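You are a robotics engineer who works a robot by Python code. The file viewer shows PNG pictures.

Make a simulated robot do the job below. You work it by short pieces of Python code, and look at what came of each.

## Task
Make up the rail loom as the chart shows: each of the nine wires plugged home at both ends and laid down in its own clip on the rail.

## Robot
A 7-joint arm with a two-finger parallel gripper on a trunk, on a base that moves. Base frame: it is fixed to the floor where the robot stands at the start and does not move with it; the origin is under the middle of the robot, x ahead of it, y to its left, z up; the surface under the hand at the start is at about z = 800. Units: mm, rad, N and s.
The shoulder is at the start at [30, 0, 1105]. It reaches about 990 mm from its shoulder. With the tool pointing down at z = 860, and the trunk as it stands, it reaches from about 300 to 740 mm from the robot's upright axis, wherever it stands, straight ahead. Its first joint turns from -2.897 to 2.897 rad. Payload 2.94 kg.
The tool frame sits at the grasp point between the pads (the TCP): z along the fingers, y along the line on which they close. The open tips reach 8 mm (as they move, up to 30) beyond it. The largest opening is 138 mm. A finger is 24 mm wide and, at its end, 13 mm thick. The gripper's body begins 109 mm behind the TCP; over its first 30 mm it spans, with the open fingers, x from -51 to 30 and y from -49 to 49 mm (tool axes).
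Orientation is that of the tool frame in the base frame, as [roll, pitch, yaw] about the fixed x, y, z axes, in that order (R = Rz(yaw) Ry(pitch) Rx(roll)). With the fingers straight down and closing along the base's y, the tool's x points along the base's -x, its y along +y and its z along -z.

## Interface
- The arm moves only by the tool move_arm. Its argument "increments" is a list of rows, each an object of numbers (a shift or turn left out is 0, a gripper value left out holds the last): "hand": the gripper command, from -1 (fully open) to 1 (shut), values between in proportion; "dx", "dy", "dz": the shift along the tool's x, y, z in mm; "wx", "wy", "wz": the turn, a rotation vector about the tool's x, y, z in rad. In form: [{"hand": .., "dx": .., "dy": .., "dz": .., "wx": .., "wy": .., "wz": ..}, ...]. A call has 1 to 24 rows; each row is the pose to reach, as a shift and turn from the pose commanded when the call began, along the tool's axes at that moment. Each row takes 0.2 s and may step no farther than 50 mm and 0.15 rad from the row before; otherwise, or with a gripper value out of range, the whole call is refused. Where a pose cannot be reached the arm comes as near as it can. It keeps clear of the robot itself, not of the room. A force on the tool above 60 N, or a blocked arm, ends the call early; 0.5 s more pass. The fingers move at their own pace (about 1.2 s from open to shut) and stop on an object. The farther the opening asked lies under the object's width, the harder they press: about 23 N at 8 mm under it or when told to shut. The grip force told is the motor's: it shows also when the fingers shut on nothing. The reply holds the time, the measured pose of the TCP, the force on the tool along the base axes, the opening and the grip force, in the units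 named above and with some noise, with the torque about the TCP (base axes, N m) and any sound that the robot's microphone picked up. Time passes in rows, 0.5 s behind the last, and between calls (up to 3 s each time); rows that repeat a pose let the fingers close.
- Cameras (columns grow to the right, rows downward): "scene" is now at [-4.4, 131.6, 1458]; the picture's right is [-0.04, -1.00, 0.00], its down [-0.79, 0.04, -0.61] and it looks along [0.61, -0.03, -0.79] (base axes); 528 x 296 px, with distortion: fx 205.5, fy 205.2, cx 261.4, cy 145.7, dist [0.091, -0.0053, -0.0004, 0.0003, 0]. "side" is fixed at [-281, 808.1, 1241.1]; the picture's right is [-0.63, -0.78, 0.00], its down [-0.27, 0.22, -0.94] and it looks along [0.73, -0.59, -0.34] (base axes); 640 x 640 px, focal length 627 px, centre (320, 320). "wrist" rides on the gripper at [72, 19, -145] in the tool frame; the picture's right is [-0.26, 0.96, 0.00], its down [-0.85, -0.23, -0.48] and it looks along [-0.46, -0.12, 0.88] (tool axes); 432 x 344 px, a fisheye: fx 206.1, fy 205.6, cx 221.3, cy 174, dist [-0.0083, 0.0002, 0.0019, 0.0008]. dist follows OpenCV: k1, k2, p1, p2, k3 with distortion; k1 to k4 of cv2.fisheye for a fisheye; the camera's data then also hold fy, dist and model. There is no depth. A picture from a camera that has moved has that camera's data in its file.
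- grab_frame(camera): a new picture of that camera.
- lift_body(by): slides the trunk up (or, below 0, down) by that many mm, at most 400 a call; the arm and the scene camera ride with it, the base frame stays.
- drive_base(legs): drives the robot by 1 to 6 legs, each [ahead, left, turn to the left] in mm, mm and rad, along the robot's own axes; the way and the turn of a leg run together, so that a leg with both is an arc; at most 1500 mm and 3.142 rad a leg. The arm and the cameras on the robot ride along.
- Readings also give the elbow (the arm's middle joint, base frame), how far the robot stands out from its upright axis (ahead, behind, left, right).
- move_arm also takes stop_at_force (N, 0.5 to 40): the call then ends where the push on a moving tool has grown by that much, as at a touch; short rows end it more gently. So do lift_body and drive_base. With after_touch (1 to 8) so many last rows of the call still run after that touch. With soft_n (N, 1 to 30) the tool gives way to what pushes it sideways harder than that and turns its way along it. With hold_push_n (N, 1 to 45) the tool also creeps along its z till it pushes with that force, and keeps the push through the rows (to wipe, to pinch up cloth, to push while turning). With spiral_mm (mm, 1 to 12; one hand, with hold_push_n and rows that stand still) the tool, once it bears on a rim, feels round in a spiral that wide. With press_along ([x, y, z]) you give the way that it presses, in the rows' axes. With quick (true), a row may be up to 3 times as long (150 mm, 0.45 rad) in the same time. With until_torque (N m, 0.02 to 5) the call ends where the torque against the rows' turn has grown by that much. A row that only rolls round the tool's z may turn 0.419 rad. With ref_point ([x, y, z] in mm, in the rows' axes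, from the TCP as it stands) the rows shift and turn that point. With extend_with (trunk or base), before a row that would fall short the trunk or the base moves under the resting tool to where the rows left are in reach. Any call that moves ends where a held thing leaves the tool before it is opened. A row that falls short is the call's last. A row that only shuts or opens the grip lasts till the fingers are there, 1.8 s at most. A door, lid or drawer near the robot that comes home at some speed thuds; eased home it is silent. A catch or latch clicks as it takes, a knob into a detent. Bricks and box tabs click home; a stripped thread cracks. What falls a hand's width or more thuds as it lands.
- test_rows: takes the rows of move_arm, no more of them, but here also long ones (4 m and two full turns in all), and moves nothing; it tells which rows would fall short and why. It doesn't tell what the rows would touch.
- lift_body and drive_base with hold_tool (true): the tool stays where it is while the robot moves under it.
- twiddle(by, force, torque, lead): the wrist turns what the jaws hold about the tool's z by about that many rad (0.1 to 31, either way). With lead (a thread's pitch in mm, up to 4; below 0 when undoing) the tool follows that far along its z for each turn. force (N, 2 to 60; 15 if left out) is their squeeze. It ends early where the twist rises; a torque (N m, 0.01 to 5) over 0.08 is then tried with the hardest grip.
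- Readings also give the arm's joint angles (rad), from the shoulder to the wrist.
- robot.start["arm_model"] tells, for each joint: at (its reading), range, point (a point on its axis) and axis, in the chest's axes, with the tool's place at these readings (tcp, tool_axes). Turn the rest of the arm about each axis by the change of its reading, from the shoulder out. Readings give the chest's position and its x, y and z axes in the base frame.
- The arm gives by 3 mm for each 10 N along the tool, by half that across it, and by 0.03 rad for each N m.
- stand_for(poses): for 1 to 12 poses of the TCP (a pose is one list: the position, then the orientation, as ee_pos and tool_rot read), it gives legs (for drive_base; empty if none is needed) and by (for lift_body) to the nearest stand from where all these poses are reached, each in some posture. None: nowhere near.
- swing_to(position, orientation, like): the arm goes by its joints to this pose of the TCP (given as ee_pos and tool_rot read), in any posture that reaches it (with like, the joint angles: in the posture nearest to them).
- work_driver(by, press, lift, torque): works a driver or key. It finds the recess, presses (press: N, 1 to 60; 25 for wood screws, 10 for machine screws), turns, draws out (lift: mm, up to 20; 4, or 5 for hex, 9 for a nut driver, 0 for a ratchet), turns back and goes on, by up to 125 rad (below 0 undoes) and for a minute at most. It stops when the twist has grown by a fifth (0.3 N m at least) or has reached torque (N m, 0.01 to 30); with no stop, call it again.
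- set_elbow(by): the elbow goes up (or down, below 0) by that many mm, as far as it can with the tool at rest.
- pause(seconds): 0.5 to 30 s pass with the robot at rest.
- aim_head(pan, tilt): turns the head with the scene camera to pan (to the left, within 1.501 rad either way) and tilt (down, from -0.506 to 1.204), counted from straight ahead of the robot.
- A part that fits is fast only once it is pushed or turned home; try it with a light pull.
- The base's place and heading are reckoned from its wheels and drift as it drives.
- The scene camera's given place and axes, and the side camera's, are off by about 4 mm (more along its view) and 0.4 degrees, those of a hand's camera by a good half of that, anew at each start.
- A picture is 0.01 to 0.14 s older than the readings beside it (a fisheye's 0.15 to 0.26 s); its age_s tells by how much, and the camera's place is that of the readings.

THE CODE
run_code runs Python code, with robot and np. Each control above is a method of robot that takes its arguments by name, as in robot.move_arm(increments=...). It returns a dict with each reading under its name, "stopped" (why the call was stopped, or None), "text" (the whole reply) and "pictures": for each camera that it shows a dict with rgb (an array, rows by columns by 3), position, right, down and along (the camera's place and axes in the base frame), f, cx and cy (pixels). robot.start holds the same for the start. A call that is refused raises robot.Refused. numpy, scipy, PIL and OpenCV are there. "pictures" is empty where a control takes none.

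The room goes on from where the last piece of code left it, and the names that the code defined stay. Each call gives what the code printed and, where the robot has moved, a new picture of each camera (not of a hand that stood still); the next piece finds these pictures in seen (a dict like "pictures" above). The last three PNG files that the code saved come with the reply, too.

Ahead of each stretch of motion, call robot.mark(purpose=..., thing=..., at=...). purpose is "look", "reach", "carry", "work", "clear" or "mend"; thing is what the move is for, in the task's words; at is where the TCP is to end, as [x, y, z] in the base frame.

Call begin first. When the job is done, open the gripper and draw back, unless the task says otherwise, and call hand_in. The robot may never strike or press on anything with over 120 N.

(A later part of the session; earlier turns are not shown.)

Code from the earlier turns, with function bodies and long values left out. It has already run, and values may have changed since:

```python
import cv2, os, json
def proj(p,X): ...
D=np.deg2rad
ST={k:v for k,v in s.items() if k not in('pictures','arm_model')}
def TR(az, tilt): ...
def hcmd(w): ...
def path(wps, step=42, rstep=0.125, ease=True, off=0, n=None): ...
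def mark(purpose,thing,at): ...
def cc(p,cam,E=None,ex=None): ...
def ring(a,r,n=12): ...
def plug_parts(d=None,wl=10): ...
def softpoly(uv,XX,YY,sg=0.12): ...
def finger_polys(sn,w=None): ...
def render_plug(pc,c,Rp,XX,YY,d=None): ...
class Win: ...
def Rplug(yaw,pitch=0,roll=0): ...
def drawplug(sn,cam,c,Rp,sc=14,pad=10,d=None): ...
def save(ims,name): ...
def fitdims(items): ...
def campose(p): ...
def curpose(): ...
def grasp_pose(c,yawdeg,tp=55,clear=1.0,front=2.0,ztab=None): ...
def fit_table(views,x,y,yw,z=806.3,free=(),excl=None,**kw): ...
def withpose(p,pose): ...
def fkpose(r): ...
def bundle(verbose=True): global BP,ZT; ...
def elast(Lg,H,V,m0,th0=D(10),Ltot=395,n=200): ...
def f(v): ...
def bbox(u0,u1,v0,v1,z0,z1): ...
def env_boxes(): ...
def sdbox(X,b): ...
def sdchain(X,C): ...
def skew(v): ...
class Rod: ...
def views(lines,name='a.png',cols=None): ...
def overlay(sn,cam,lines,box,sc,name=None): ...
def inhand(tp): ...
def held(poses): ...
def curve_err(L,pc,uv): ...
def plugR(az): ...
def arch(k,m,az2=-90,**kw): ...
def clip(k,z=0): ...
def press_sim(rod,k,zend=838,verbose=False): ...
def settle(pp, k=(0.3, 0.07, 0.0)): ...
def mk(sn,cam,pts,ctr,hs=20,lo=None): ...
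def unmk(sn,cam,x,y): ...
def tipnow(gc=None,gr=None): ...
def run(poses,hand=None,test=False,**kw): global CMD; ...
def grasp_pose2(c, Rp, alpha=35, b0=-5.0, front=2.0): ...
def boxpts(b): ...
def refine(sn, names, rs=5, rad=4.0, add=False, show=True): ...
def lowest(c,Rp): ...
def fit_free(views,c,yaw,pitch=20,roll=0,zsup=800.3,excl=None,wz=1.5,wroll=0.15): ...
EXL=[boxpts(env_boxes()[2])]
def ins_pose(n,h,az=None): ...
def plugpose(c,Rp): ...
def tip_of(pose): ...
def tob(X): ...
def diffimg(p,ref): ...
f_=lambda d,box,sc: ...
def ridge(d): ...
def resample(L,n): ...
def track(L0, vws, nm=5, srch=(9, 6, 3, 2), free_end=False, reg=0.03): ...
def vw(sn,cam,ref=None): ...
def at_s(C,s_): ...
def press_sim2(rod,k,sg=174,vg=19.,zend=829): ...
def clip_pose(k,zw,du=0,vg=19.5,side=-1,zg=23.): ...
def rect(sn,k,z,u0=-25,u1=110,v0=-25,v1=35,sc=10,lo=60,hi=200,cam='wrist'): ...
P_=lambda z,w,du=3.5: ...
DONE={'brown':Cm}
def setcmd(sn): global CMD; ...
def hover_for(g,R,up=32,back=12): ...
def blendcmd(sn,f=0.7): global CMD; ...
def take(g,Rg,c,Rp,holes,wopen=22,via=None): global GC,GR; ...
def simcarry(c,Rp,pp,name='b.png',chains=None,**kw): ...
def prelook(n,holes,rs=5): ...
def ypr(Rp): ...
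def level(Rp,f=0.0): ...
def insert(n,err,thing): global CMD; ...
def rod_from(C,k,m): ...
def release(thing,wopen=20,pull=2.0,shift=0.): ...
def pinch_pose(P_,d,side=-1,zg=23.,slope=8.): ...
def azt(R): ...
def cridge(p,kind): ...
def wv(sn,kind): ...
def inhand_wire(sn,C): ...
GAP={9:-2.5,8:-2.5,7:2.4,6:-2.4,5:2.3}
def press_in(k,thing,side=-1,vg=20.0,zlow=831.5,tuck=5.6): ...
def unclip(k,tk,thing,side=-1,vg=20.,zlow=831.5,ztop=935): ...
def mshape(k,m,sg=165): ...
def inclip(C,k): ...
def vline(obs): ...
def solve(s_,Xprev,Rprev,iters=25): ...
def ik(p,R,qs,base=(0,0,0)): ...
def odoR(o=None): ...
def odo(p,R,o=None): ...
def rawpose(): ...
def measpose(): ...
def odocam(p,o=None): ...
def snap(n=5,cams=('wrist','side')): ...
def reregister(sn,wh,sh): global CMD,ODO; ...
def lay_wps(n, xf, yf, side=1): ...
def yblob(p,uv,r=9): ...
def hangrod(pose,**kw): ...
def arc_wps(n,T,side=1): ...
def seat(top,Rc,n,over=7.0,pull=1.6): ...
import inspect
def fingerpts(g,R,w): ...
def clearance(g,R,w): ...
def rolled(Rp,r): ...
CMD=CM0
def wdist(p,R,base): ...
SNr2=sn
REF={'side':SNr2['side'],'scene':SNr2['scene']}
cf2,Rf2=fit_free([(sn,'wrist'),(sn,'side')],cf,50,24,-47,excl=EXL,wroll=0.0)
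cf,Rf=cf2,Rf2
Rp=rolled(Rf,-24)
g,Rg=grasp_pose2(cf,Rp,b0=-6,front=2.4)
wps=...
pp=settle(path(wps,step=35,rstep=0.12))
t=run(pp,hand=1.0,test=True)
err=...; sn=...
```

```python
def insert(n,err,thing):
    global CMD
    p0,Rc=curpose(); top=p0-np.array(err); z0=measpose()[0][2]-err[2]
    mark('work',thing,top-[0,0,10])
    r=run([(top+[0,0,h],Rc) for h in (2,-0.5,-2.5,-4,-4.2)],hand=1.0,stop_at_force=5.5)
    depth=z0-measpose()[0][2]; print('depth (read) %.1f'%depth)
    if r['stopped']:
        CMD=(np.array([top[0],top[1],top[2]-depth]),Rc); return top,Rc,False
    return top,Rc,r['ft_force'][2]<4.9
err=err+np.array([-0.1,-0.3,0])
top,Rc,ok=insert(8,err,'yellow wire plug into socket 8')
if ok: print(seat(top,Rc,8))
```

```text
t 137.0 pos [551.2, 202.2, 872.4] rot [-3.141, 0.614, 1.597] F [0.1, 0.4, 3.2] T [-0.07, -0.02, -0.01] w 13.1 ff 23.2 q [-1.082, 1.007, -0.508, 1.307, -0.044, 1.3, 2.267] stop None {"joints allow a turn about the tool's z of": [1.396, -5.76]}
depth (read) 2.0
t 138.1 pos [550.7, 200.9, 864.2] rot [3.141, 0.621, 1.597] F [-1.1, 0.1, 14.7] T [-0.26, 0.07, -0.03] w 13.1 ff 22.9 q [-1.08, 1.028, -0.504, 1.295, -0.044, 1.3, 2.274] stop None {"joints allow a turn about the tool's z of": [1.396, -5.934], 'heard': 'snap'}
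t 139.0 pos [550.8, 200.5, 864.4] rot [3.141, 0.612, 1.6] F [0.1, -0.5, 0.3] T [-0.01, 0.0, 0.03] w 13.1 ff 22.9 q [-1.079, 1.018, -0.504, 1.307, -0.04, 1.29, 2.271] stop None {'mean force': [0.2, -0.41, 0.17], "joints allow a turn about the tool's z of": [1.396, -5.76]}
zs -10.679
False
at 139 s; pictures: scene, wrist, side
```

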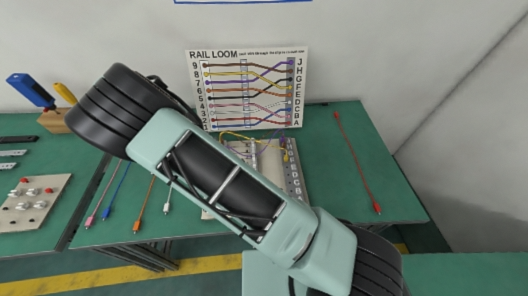

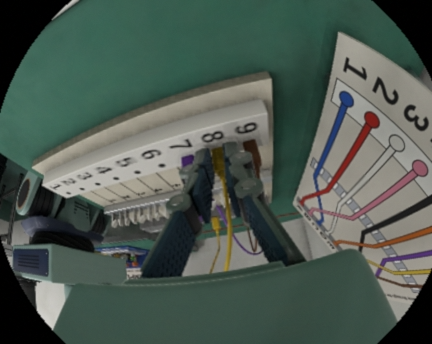

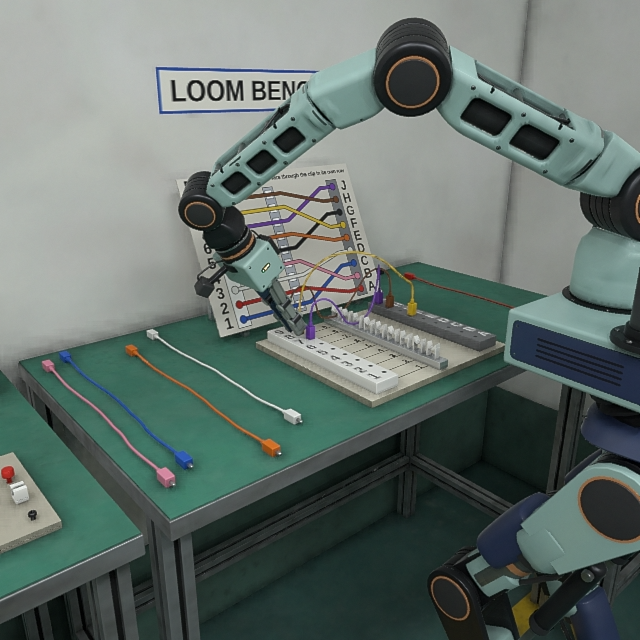

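```python
p0,Rc=curpose()
r=run([(p0+[0,0,1.4],Rc)]*3,hand=1.0)
```

```text
t 139.7 pos [550.9, 200.4, 864.5] rot [-3.14, 0.61, 1.598] F [-0.1, -0.4, -5.4] T [0.09, -0.03, -0.03] w 13.1 ff 22.7 q [-1.079, 1.014, -0.504, 1.312, -0.04, 1.286, 2.269] stop None {'mean force': [0.24, -0.2, -4.73], "joints allow a turn about the tool's z of": [1.396, -5.76]}
at 140 s; pictures: scene, wrist, side
```

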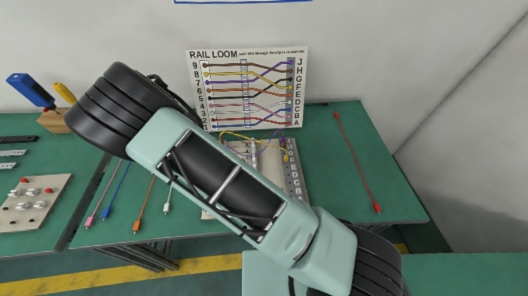

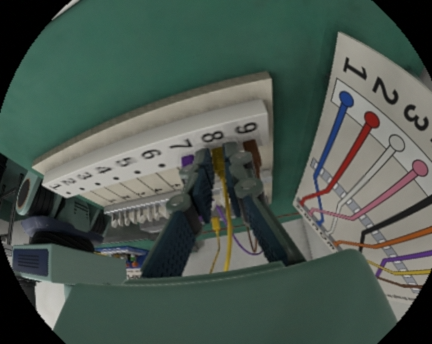

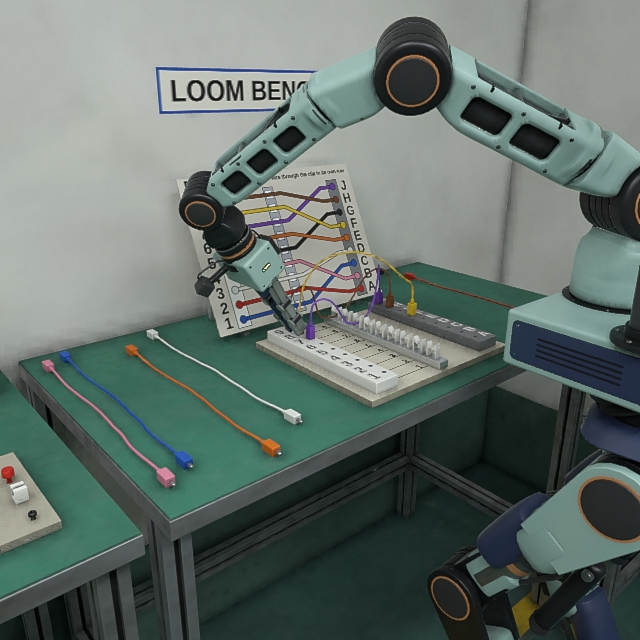

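```python
sn=snap(8,cams=('wrist','side','scene')); refine(sn,list('3456'))
A0=arch(8,'F').nodes()
Cb=track(A0,[vw(sn,'side'),vw(sn,'scene'),wv(sn,'yellow')])
save([overlay(sn,'side',[Cb],(270,230,450,360),4),overlay(sn,'scene',[Cb],(200,110,320,200),5)],'a.png')
for nm,C in DONE.items():
    T=np.array([tob(x) for x in resample(C,300)[0]])
    print(nm,[(v,T[np.argmin(np.abs(T[:,1]-v)+(T[:,2]>915)*0)][[0,2]].round(0).tolist()) for v in (70,50,35,20,8,0,-8,-20,-35,-50,-70)])
for s_ in (140,150,160,170,180,200): P,d=at_s(Cb,s_); print(s_,tob(P),d)
```

```text
holes [('3', [0.2, -0.6]), ('4', [0.2, -0.7]), ('5', [0.3, -0.7]), ('6', [0.1, -0.6])]
pose corr [-0.2   0.01  0.67 -0.12  0.91 -0.06]
length 398 top 969, med res 0.13
brown [(70, [240.0, 902.0]), (50, [243.0, 867.0]), (35, [244.0, 842.0]), (20, [243.0, 835.0]), (8, [242.0, 835.0]), (0, [242.0, 836.0]), (-8, [241.0, 839.0]), (-20, [236.0, 850.0]), (-35, [227.0, 880.0]), (-50, [222.0, 903.0]), (-70, [220.0, 916.0])]
purple [(70, [170.0, 890.0]), (50, [170.0, 862.0]), (35, [172.0, 845.0]), (20, [173.0, 839.0]), (8, [174.0, 837.0]), (0, [174.0, 838.0]), (-8, [175.0, 840.0]), (-20, [177.0, 846.0]), (-35, [181.0, 858.0]), (-50, [186.0, 883.0]), (-70, [200.0, 916.0])]
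140 [191.27  61.98 968.33] [ 0.15 -0.98  0.15]
150 [192.82  52.15 969.27] [ 0.2  -0.98  0.04]
160 [194.64  42.32 969.24] [ 0.2  -0.98 -0.04]
170 [196.31  32.48 968.57] [ 0.17 -0.98 -0.09]
180 [197.41  22.6  967.53] [ 0.09 -0.99 -0.11]
200 [196.24   2.8  965.41] [-0.18 -0.98 -0.09]
at 140 s; pictures: a.png
```

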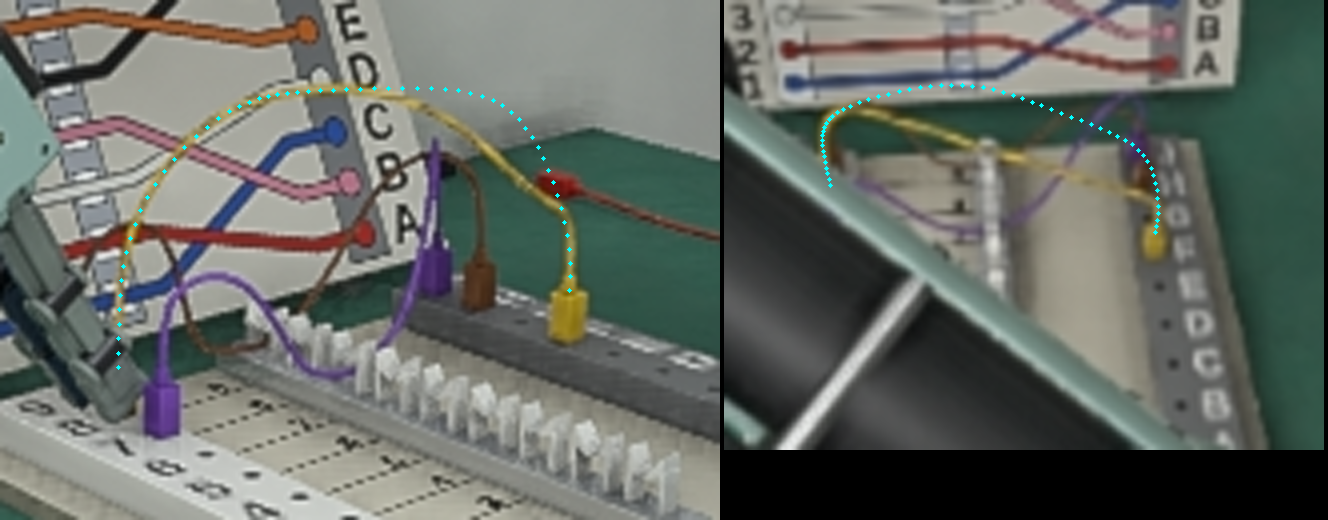

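```python
def vc(sn,cam,kind): return cc(sn[cam],cam),cridge(sn[cam],kind)
t=np.linspace(0,1,60); A1=resample(A0,60)[0]
A1=A1+np.outer(np.sin(np.pi*t**1.5),[-18,0,-22])
Cb=track(A1,[vw(sn,'side'),vw(sn,'scene'),wv(sn,'yellow')],nm=8,srch=(14,10,7,5,3,2))
save([overlay(sn,'side',[Cb],(270,230,450,360),4),overlay(sn,'scene',[Cb],(200,110,320,200),5),overlay(sn,'wrist',[Cb],(170,140,290,290),4)],'a.png')
for s_ in (100,120,140,150,160,170,180,200,250,300,350): P,d=at_s(Cb,s_); print(s_,tob(P),d)
```

```text
length 406 top 977, med res 0.08
100 [192.24  98.71 950.34] [-0.4  -0.43  0.81]
120 [183.56  88.04 964.76] [-0.43 -0.67  0.61]
140 [175.15  72.51 973.91] [-0.35 -0.89  0.3 ]
150 [171.97  63.32 976.21] [-0.23 -0.96  0.16]
160 [170.24  53.52 977.05] [-0.05 -1.    0.01]
170 [170.65  43.56 976.56] [ 0.18 -0.98 -0.11]
180 [173.45  34.09 975.08] [ 0.41 -0.9  -0.18]
200 [183.5   17.32 970.99] [ 0.57 -0.79 -0.21]
250 [187.26 -27.49 959.33] [-0.5  -0.82 -0.3 ]
300 [164.87 -63.91 935.35] [-0.03 -0.78 -0.62]
350 [ 166.04 -103.98  906.08] [-0.26 -0.69 -0.67]
at 140 s; pictures: a.png
```

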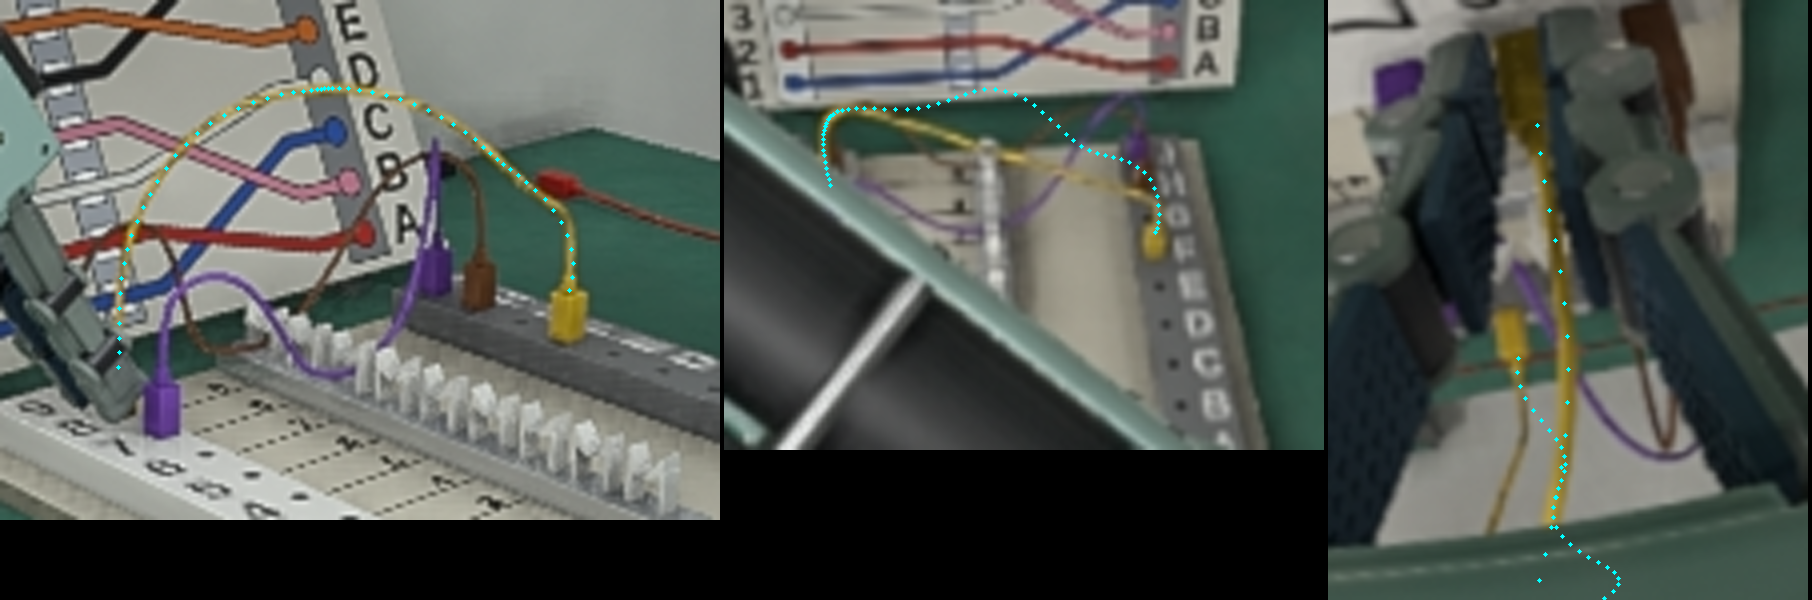

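```python
A1=resample(A0,60)[0]+np.outer(np.sin(np.pi*t**1.3),[-45,0,-15])
Cb=track(A1,[vw(sn,'side'),vc(sn,'scene','yellow'),wv(sn,'yellow')],nm=5,srch=(12,9,7,5,3,2))
Cb=track(Cb,[vw(sn,'side'),vc(sn,'scene','yellow'),wv(sn,'yellow')],nm=9,srch=(3,2,2))
save([overlay(sn,'side',[Cb],(270,230,450,360),4),overlay(sn,'scene',[Cb],(200,110,320,200),5),overlay(sn,'wrist',[Cb],(170,140,290,290),4)],'a.png')
for s_ in (100,120,140,150,160,170,180,200,250,300,350): P,d=at_s(Cb,s_); print(s_,tob(P),d)
```

```text
length 393 top 981, med res 0.11
length 395 top 981, med res 0.08
100 [191.99  98.7  950.3 ] [-0.43 -0.42  0.8 ]
120 [182.31  88.93 964.76] [-0.5  -0.59  0.63]
140 [171.93  75.27 974.88] [-0.49 -0.79  0.38]
150 [167.03  67.14 978.02] [-0.45 -0.85  0.25]
160 [162.46  58.47 979.96] [-0.42 -0.9   0.14]
170 [158.13  49.49 980.79] [-0.4  -0.91  0.03]
180 [153.96  40.41 980.57] [-0.39 -0.92 -0.07]
200 [146.27  22.32 977.07] [-0.32 -0.91 -0.27]
250 [141.24 -22.34 956.55] [ 0.11 -0.85 -0.51]
300 [143.86 -62.61 927.14] [ 0.09 -0.81 -0.59]
350 [ 149.29 -102.82  898.31] [-0.04 -0.66 -0.75]
at 140 s; pictures: a.png
```

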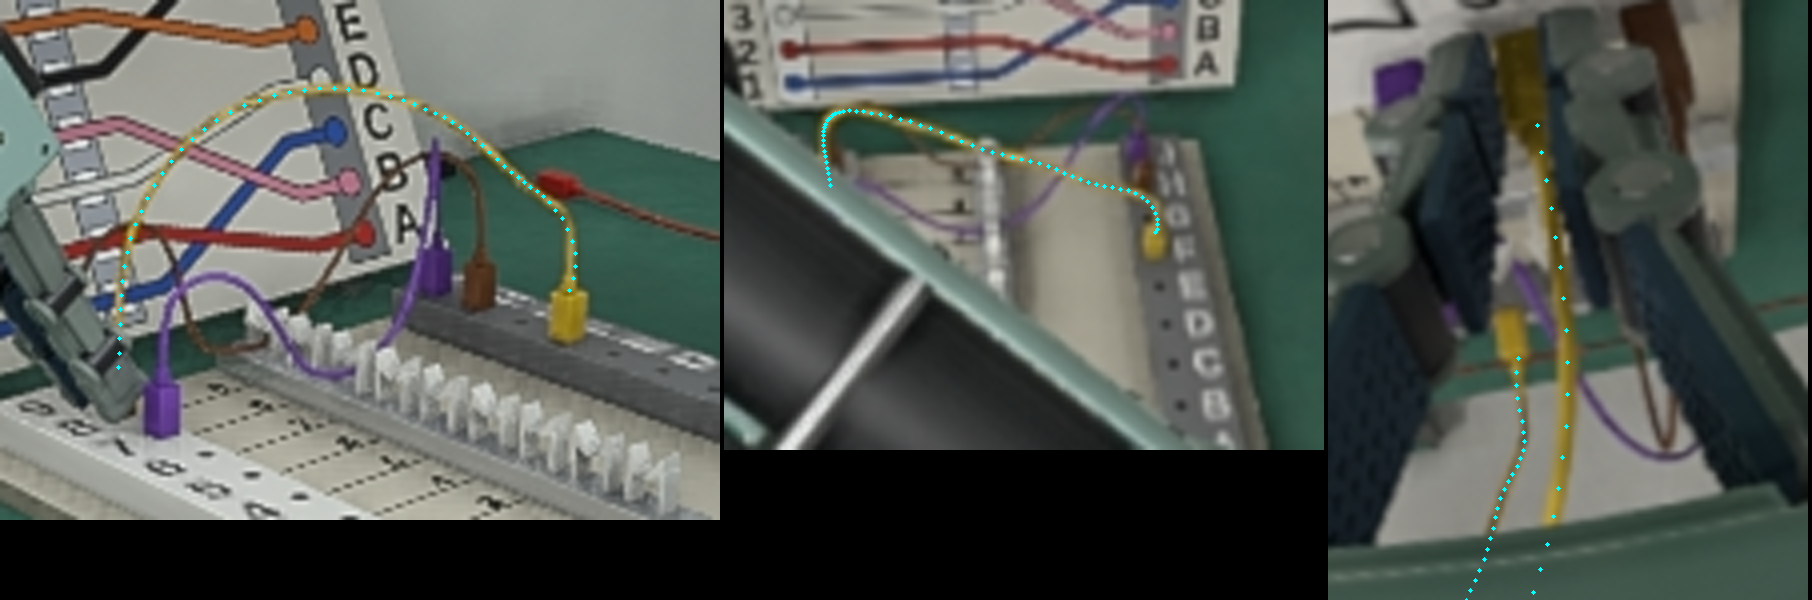

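```python
P,d=at_s(Cb,164); gp,Rp_=pinch_pose(P,d); hvp=(gp+[0,0,24],Rp_); print(gp,Rp_.round(2))
CM0=CMD
rel=release('yellow wire plug in socket 8',18.5,pull=1.8)
CMD=(rel[-1][0],rel[-1][1])
pp=settle(path([((535,218,990),TR(130,-22)),((508,170,1042),TR(195,-5)),hvp],step=45,rstep=0.14),(0.25,0,0,0))
CMD=CM0
rows=rel+[(p,R,hcmd(20)) for p,R in pp]
t_=run(rows,test=True); print(len(rows),t_)
if t_.startswith('every'):
    run(rel+[(p,R,hcmd(20)) for p,R in pp[:3]])
    mark('reach','yellow wire, near its middle',gp)
    run(pp[3:],hand=hcmd(20))
    sn=snap(8,cams=('wrist','side','scene')); refine(sn,list('ABCDEG'))
    Cb2=track(Cb,[vw(sn,'side'),vc(sn,'scene','yellow'),wv(sn,'yellow')],nm=7,srch=(6,4,3,2))
    save([overlay(sn,'side',[Cb2],(270,210,450,360),4),overlay(sn,'wrist',[Cb2],(130,100,330,300),3)],'a.png')
    print(at_s(Cb,164),at_s(Cb2,164))
```

```text
[ 505.6   123.75 1002.8 ] [[-0.4  -0.91 -0.1 ]
 [-0.88  0.42 -0.21]
 [ 0.23  0.   -0.97]]
30 every row is in reach
t 141.9 pos [543.8, 221.0, 954.4] rot [-3.119, 0.504, 1.931] F [0.1, -0.4, 0.9] T [0.01, -0.01, -0.01] w 20.2 ff 0.0 q [-1.143, 0.747, -0.482, 1.47, -0.145, 1.206, 2.025] stop None {"joints allow a turn about the tool's z of": [1.745, -5.585]}
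t 146.4 pos [506.2, 123.0, 1026.0] rot [-3.139, -0.232, -1.996] F [0.8, 0.4, 0.4] T [-0.02, -0.05, 0.03] w 20.2 ff 0.2 q [-0.651, 0.365, -0.131, 1.71, -0.094, 1.26, -0.585] stop None {'mean force': [-0.45, 0.14, 0.17], "joints allow a turn about the tool's z of": [4.538, -2.618]}
holes [('A', [0.4, 0.4]), ('B', [0.5, 0.4]), ('C', [0.4, 0.3]), ('D', [0.3, 0.3]), ('E', [0.1, 0.2]), ('G', [0.1, -0.1])]
pose corr [-0.14 -0.26  0.12 -0.57  1.37  3.06]
length 395 top 981, med res 0.10
(array([503.39, 118.91, 980.42]), array([-0.41, -0.91,  0.09])) (array([502.82, 119.04, 980.59]), array([-0.43, -0.9 ,  0.1 ]))
at 146 s; pictures: scene, wrist, side, a.png
```

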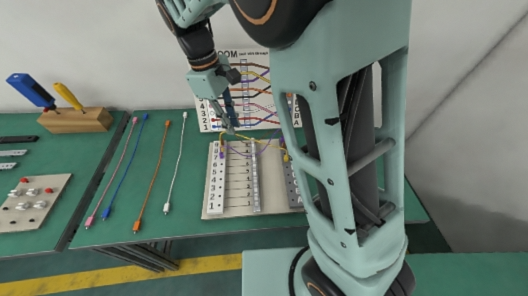

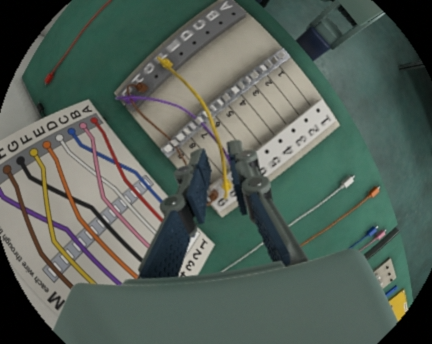

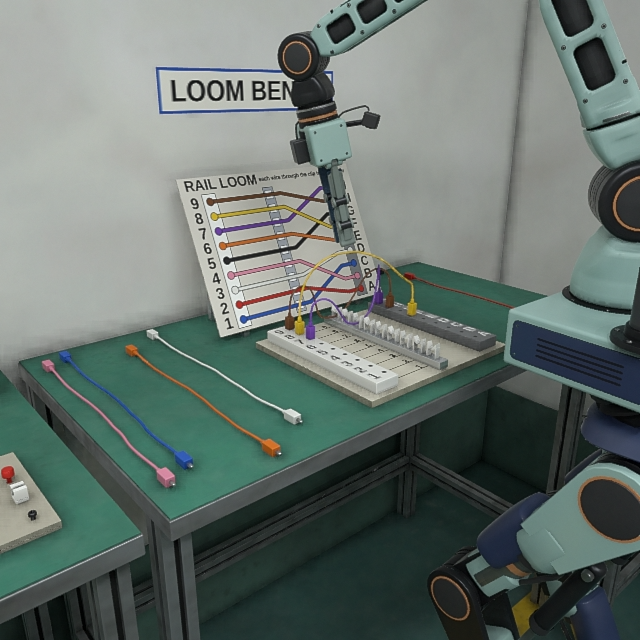

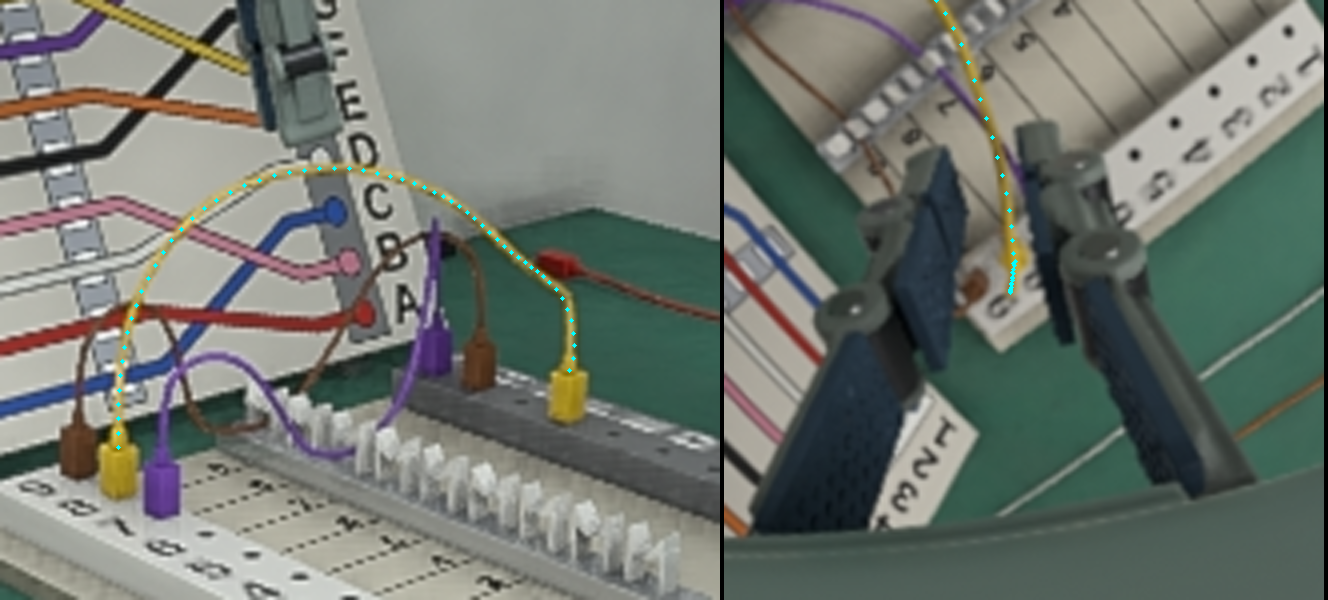

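```python
blendcmd(sn)
P,d=at_s(Cb2,164); gp,Rp_=pinch_pose(P,d)
pp=settle(path([(gp,Rp_)],step=14),(0.2,0.0))
run([(p,R,hcmd(18)) for p,R in pp]+[(gp,Rp_,1.0)])
print(ST['width'])
if 1.0<ST['width']<5:
    k=8
    w1=clip_pose(k,925,du=-6,vg=27); w2=clip_pose(k,858,du=GAP[k],vg=20.3)
    pp=settle(path([w1,w2],step=26,rstep=0.12))
    mark('carry','yellow wire to clip 8',w2[0])
    run(pp,hand=1.0)
    sn=snap(8,cams=('wrist','side','scene')); refine(sn,list('ABCDEG'))
    print('pose-cmd',tob(sn['pose'][0])-tob(CMD[0]))
    save([rect(sn,8,850,u0=-45,u1=50),mk(sn,'side',[clip(8,850)],clip(8,870),55)],'a.png')
```

```text
t 148.1 pos [505.4, 125.5, 1002.9] rot [-3.14, -0.234, -2.018] F [0.3, 0.4, -0.3] T [0.04, -0.01, 0.0] w 3.2 ff 22.7 q [-0.649, 0.396, -0.129, 1.735, -0.087, 1.208, -0.56] stop None {"joints allow a turn about the tool's z of": [4.538, -2.618]}
3.2
t 150.3 pos [552.3, 85.5, 881.5] rot [3.138, 0.001, -1.549] F [0.0, 0.5, -0.1] T [0.02, 0.01, -0.01] w 3.2 ff 23.1 q [-0.36, 0.524, -0.016, 1.922, 0.016, 0.698, -1.258] stop None {"joints allow a turn about the tool's z of": [5.061, -2.618]}
holes []
pose-cmd [ 0.64 -0.19  0.5 ]
at 150 s; pictures: scene, wrist, side, a.png
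```

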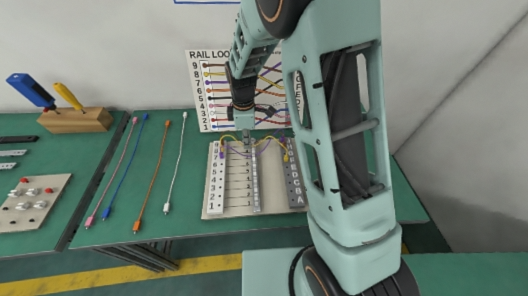

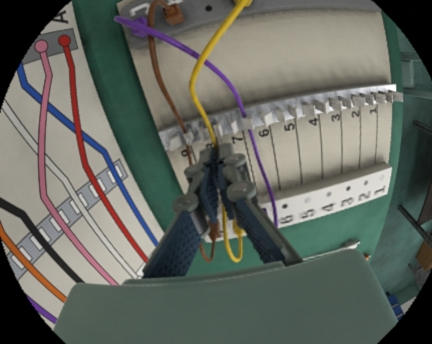

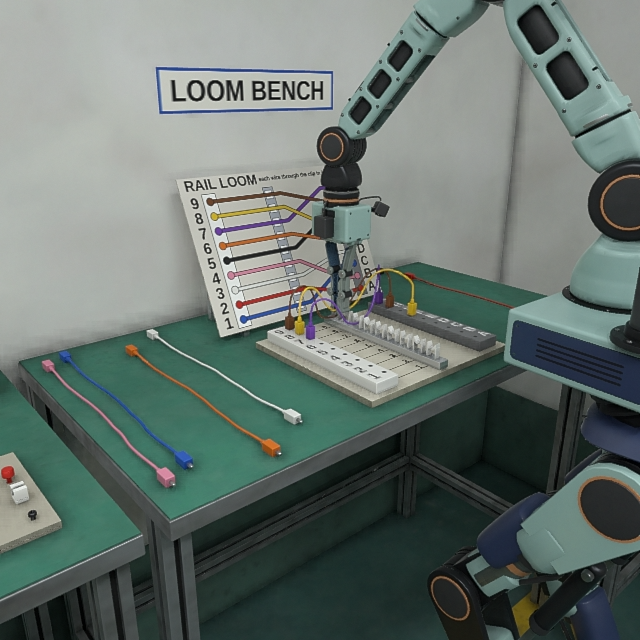

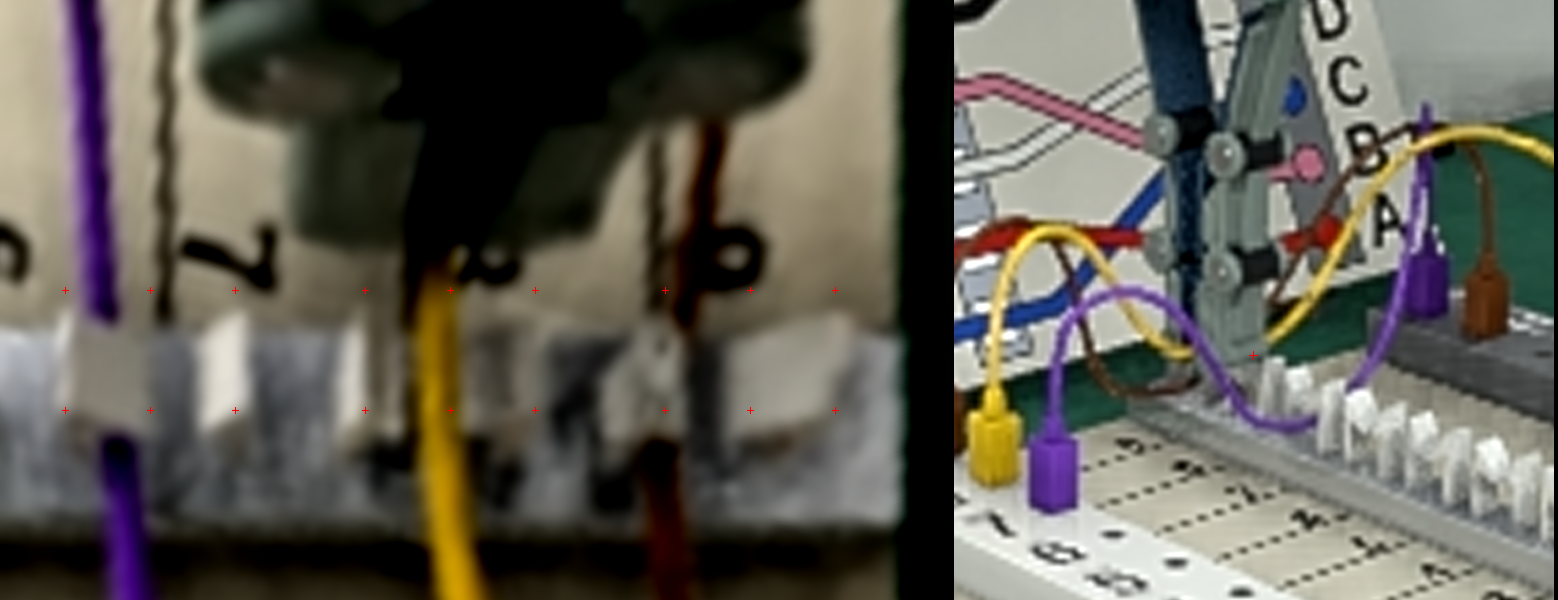

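```python
refine(sn,list('12345G'),rs=4,rad=3)
print('pose-cmd',tob(sn['pose'][0])-tob(CMD[0]))
Cm=track(mshape(8,'F',164)+[0,0,1]*np.array([0.]),[vw(sn,'side'),wv(sn,'yellow')],nm=9,srch=(12,8,5,3,2))
inhand_wire(sn,Cm)
T=np.array([tob(x) for x in resample(Cm,300)[0]]); print([(v,T[np.argmin(np.abs(T[:,1]-v))][[0,2]].round(1).tolist()) for v in (35,20,8,5,0,-5,-20,-35,-50,-70)])
save([rect(sn,8,850,u0=-45,u1=50),overlay(sn,'side',[Cm],(270,250,430,350),4),overlay(sn,'wrist',[Cm],(150,0,300,280),2)],'a.png')
```

```text
holes [('2', [-0.7, -0.4]), ('3', [-0.7, -0.6])]
pose corr [-0.57  0.33  0.75  0.66  1.03  0.23]
pose-cmd [0.08 0.14 1.25]
length 399 top 924, med res 0.06
wire in tool [-0.03 -1.2  28.95] dir [0.99 0.09 0.11] s 163
[(35, [210.4, 857.6]), (20, [208.5, 853.2]), (8, [207.8, 853.6]), (5, [207.7, 854.0]), (0, [207.6, 855.0]), (-5, [207.5, 855.9]), (-20, [207.8, 862.8]), (-35, [208.6, 876.4]), (-50, [202.4, 903.6]), (-70, [177.5, 923.8])]
at 150 s; pictures: a.png
```

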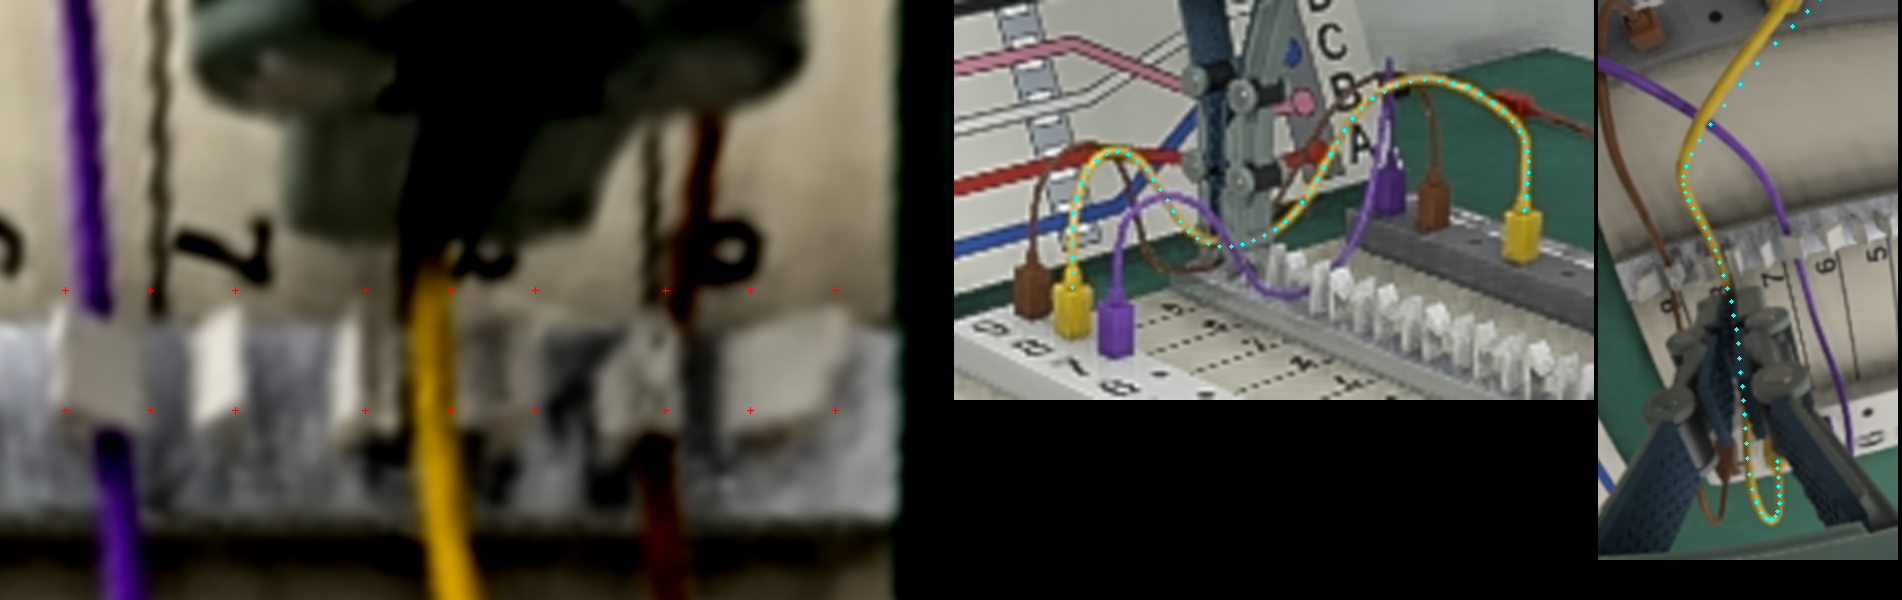

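```python
p_,R_=sn['pose']
pts=[p_+R_@np.array([x,y,28]) for x in (-12,12) for y in (14.6,1.6)]
wpts=[p_+R_@np.array([x,0,23]) for x in (-30,-20,-12,12,20,30)]
im=mk(sn,'side',pts,p_+R_@np.array([0,0,22]),24)
Mx=sn['Mx_side']
for X in wpts:
    u=proj(cc(sn['side'],'side'),X)[0]@Mx[:,:2].T+Mx[:,2]; cv2.circle(im,(int(u[0]),int(u[1])),3,(0,255,255),-1)
im2=mk(sn,'wrist',pts,p_+R_@np.array([0,0,22]),36); Mx=sn['Mx_wrist']
for X in wpts:
    u=proj(cc(sn['wrist'],'wrist'),X)[0]@Mx[:,:2].T+Mx[:,2]; cv2.circle(im2,(int(u[0]),int(u[1])),3,(0,255,255),-1)
save([im,im2],'a.png')
```

```text
at 150 s; pictures: a.png
```

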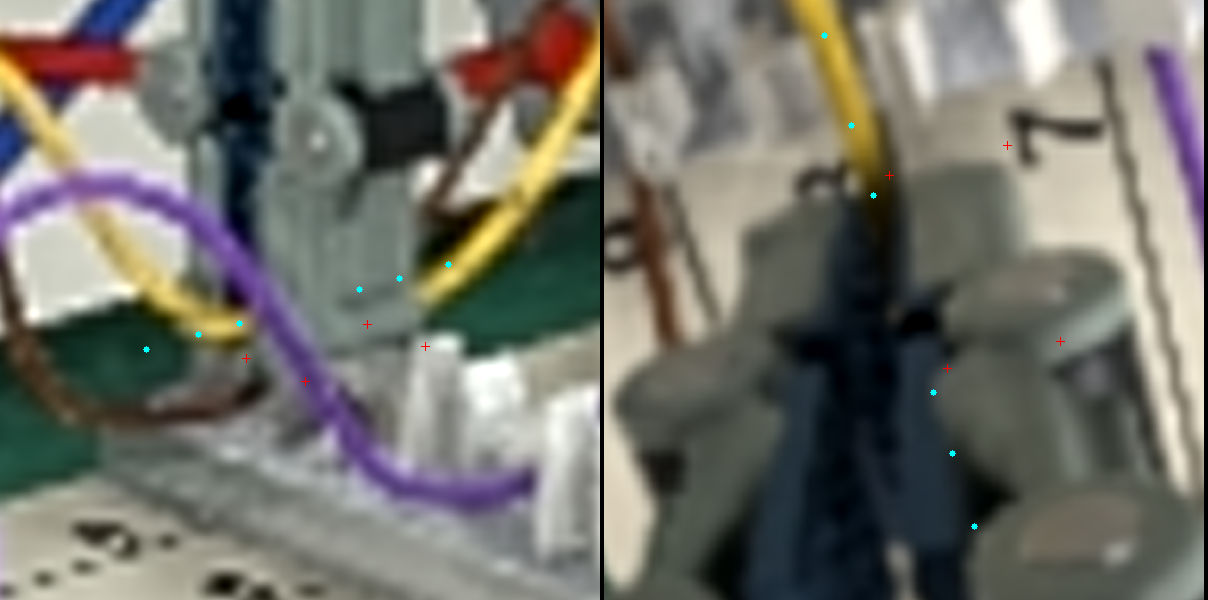

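```python
blendcmd(sn,0.5)
sn,tk=press_in(8,'yellow wire into clip 8')
refine(sn,list('12345'),rs=4,rad=3)
save([rect(sn,8,840,u0=-45,u1=50),mk(sn,'side',[clip(8,850)],clip(8,870),55)],'a.png')
```

```text
t 152.9 pos [559.1, 86.8, 853.9] rot [3.138, 0.001, -1.549] F [0.2, 0.1, -0.3] T [0.02, -0.02, 0.0] w 3.2 ff 23.2 q [-0.349, 0.593, -0.01, 1.901, 0.014, 0.651, -1.262] stop None {'mean force': [0.11, 0.36, -0.23], "joints allow a turn about the tool's z of": [5.061, -2.618]}
holes [('1', [0.3, 0.6]), ('3', [0.3, 0.6]), ('4', [0.3, 0.5])]
pose corr [ 0.2  -0.34 -0.45 -0.36 -1.    0.71]
at 153 s; pictures: scene, wrist, side, a.png
```

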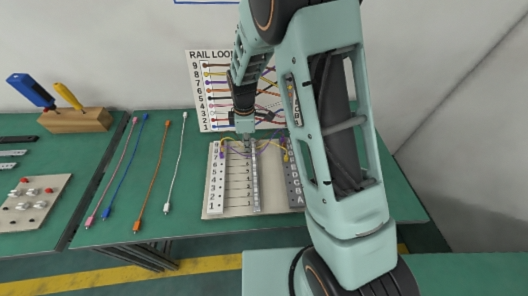

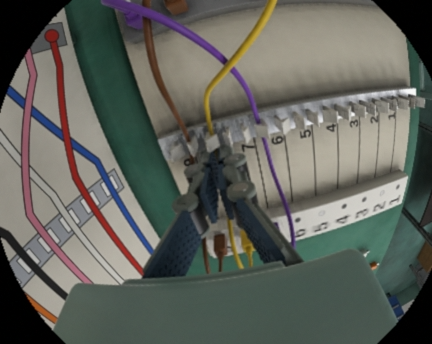

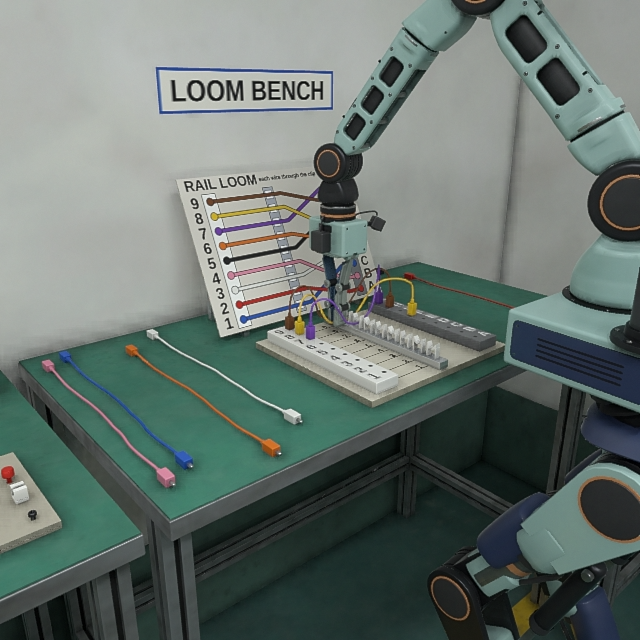

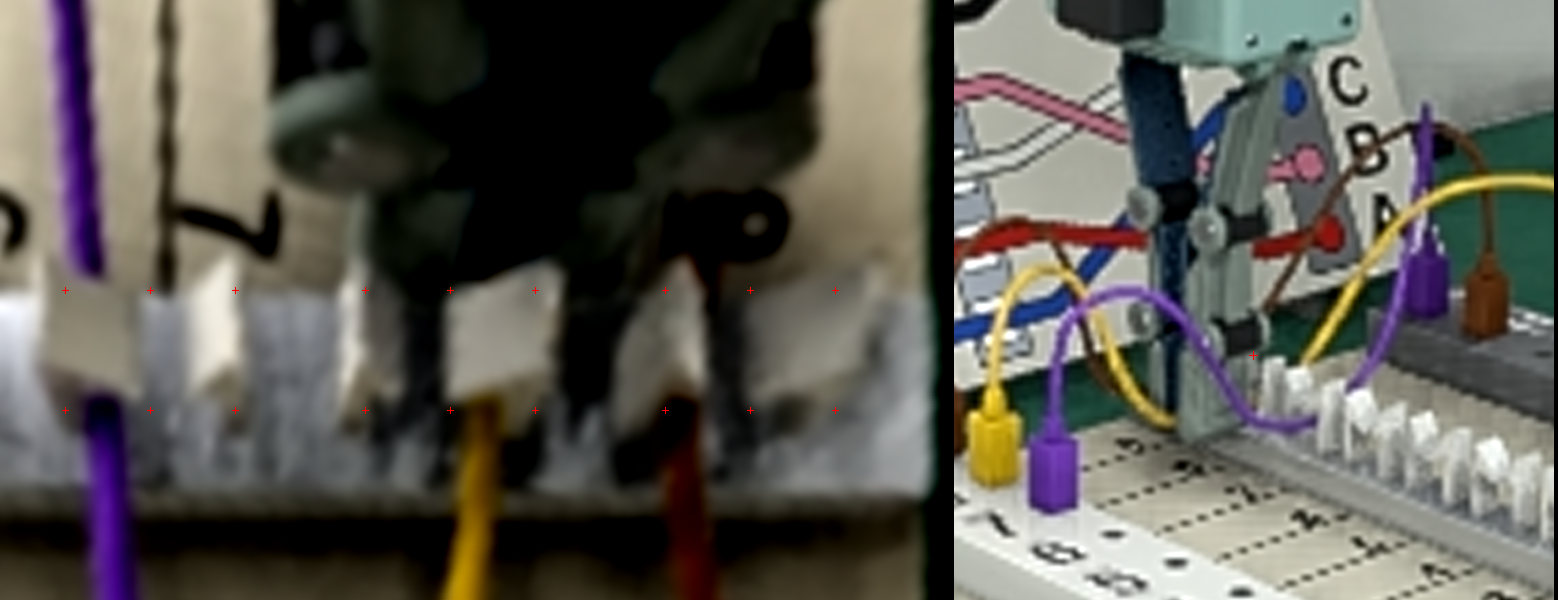

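```python
sn=unclip(8,tk,'yellow wire in clip 8')
refine(sn,list('12345ABCDE'),rs=4,rad=3)
Cm=track(mshape(8,'F',164),[vw(sn,'side'),wv(sn,'yellow'),vc(sn,'scene','yellow')],nm=9,srch=(12,8,5,3,2))
inclip(Cm,8)
save([rect(sn,8,840,u0=-45,u1=50),overlay(sn,'side',[Cm],(270,250,430,350),4),overlay(sn,'wrist',[Cm],(150,0,300,280),2)],'a.png')
```

```text
t 155.2 pos [554.1, 85.6, 957.0] rot [-3.14, 0.003, -1.543] F [0.0, 0.2, -0.3] T [0.01, -0.02, -0.02] w 17.6 ff 0.1 q [-0.374, 0.391, -0.037, 1.864, 0.019, 0.885, -1.274] stop None {"joints allow a turn about the tool's z of": [5.061, -2.618]}
holes [('1', [-0.1, 0.7]), ('2', [-0.1, 0.6]), ('3', [-0.1, 0.6]), ('5', [-0.4, 0.4]), ('A', [0.7, 0.7]), ('B', [0.6, 0.6]), ('C', [0.7, 0.6]), ('D', [0.6, 0.5]), ('E', [0.6, 0.3])]
pose corr [-0.06 -0.42 -0.11  0.67 -0.79  3.77]
length 408 top 906, med res 0.08
clip 8 (du,z) at v=+5,0,-5: [(5.5, 826.9), (4.5, 826.0), (4.0, 824.9)]
at 155 s; pictures: scene, wrist, side, a.png
```

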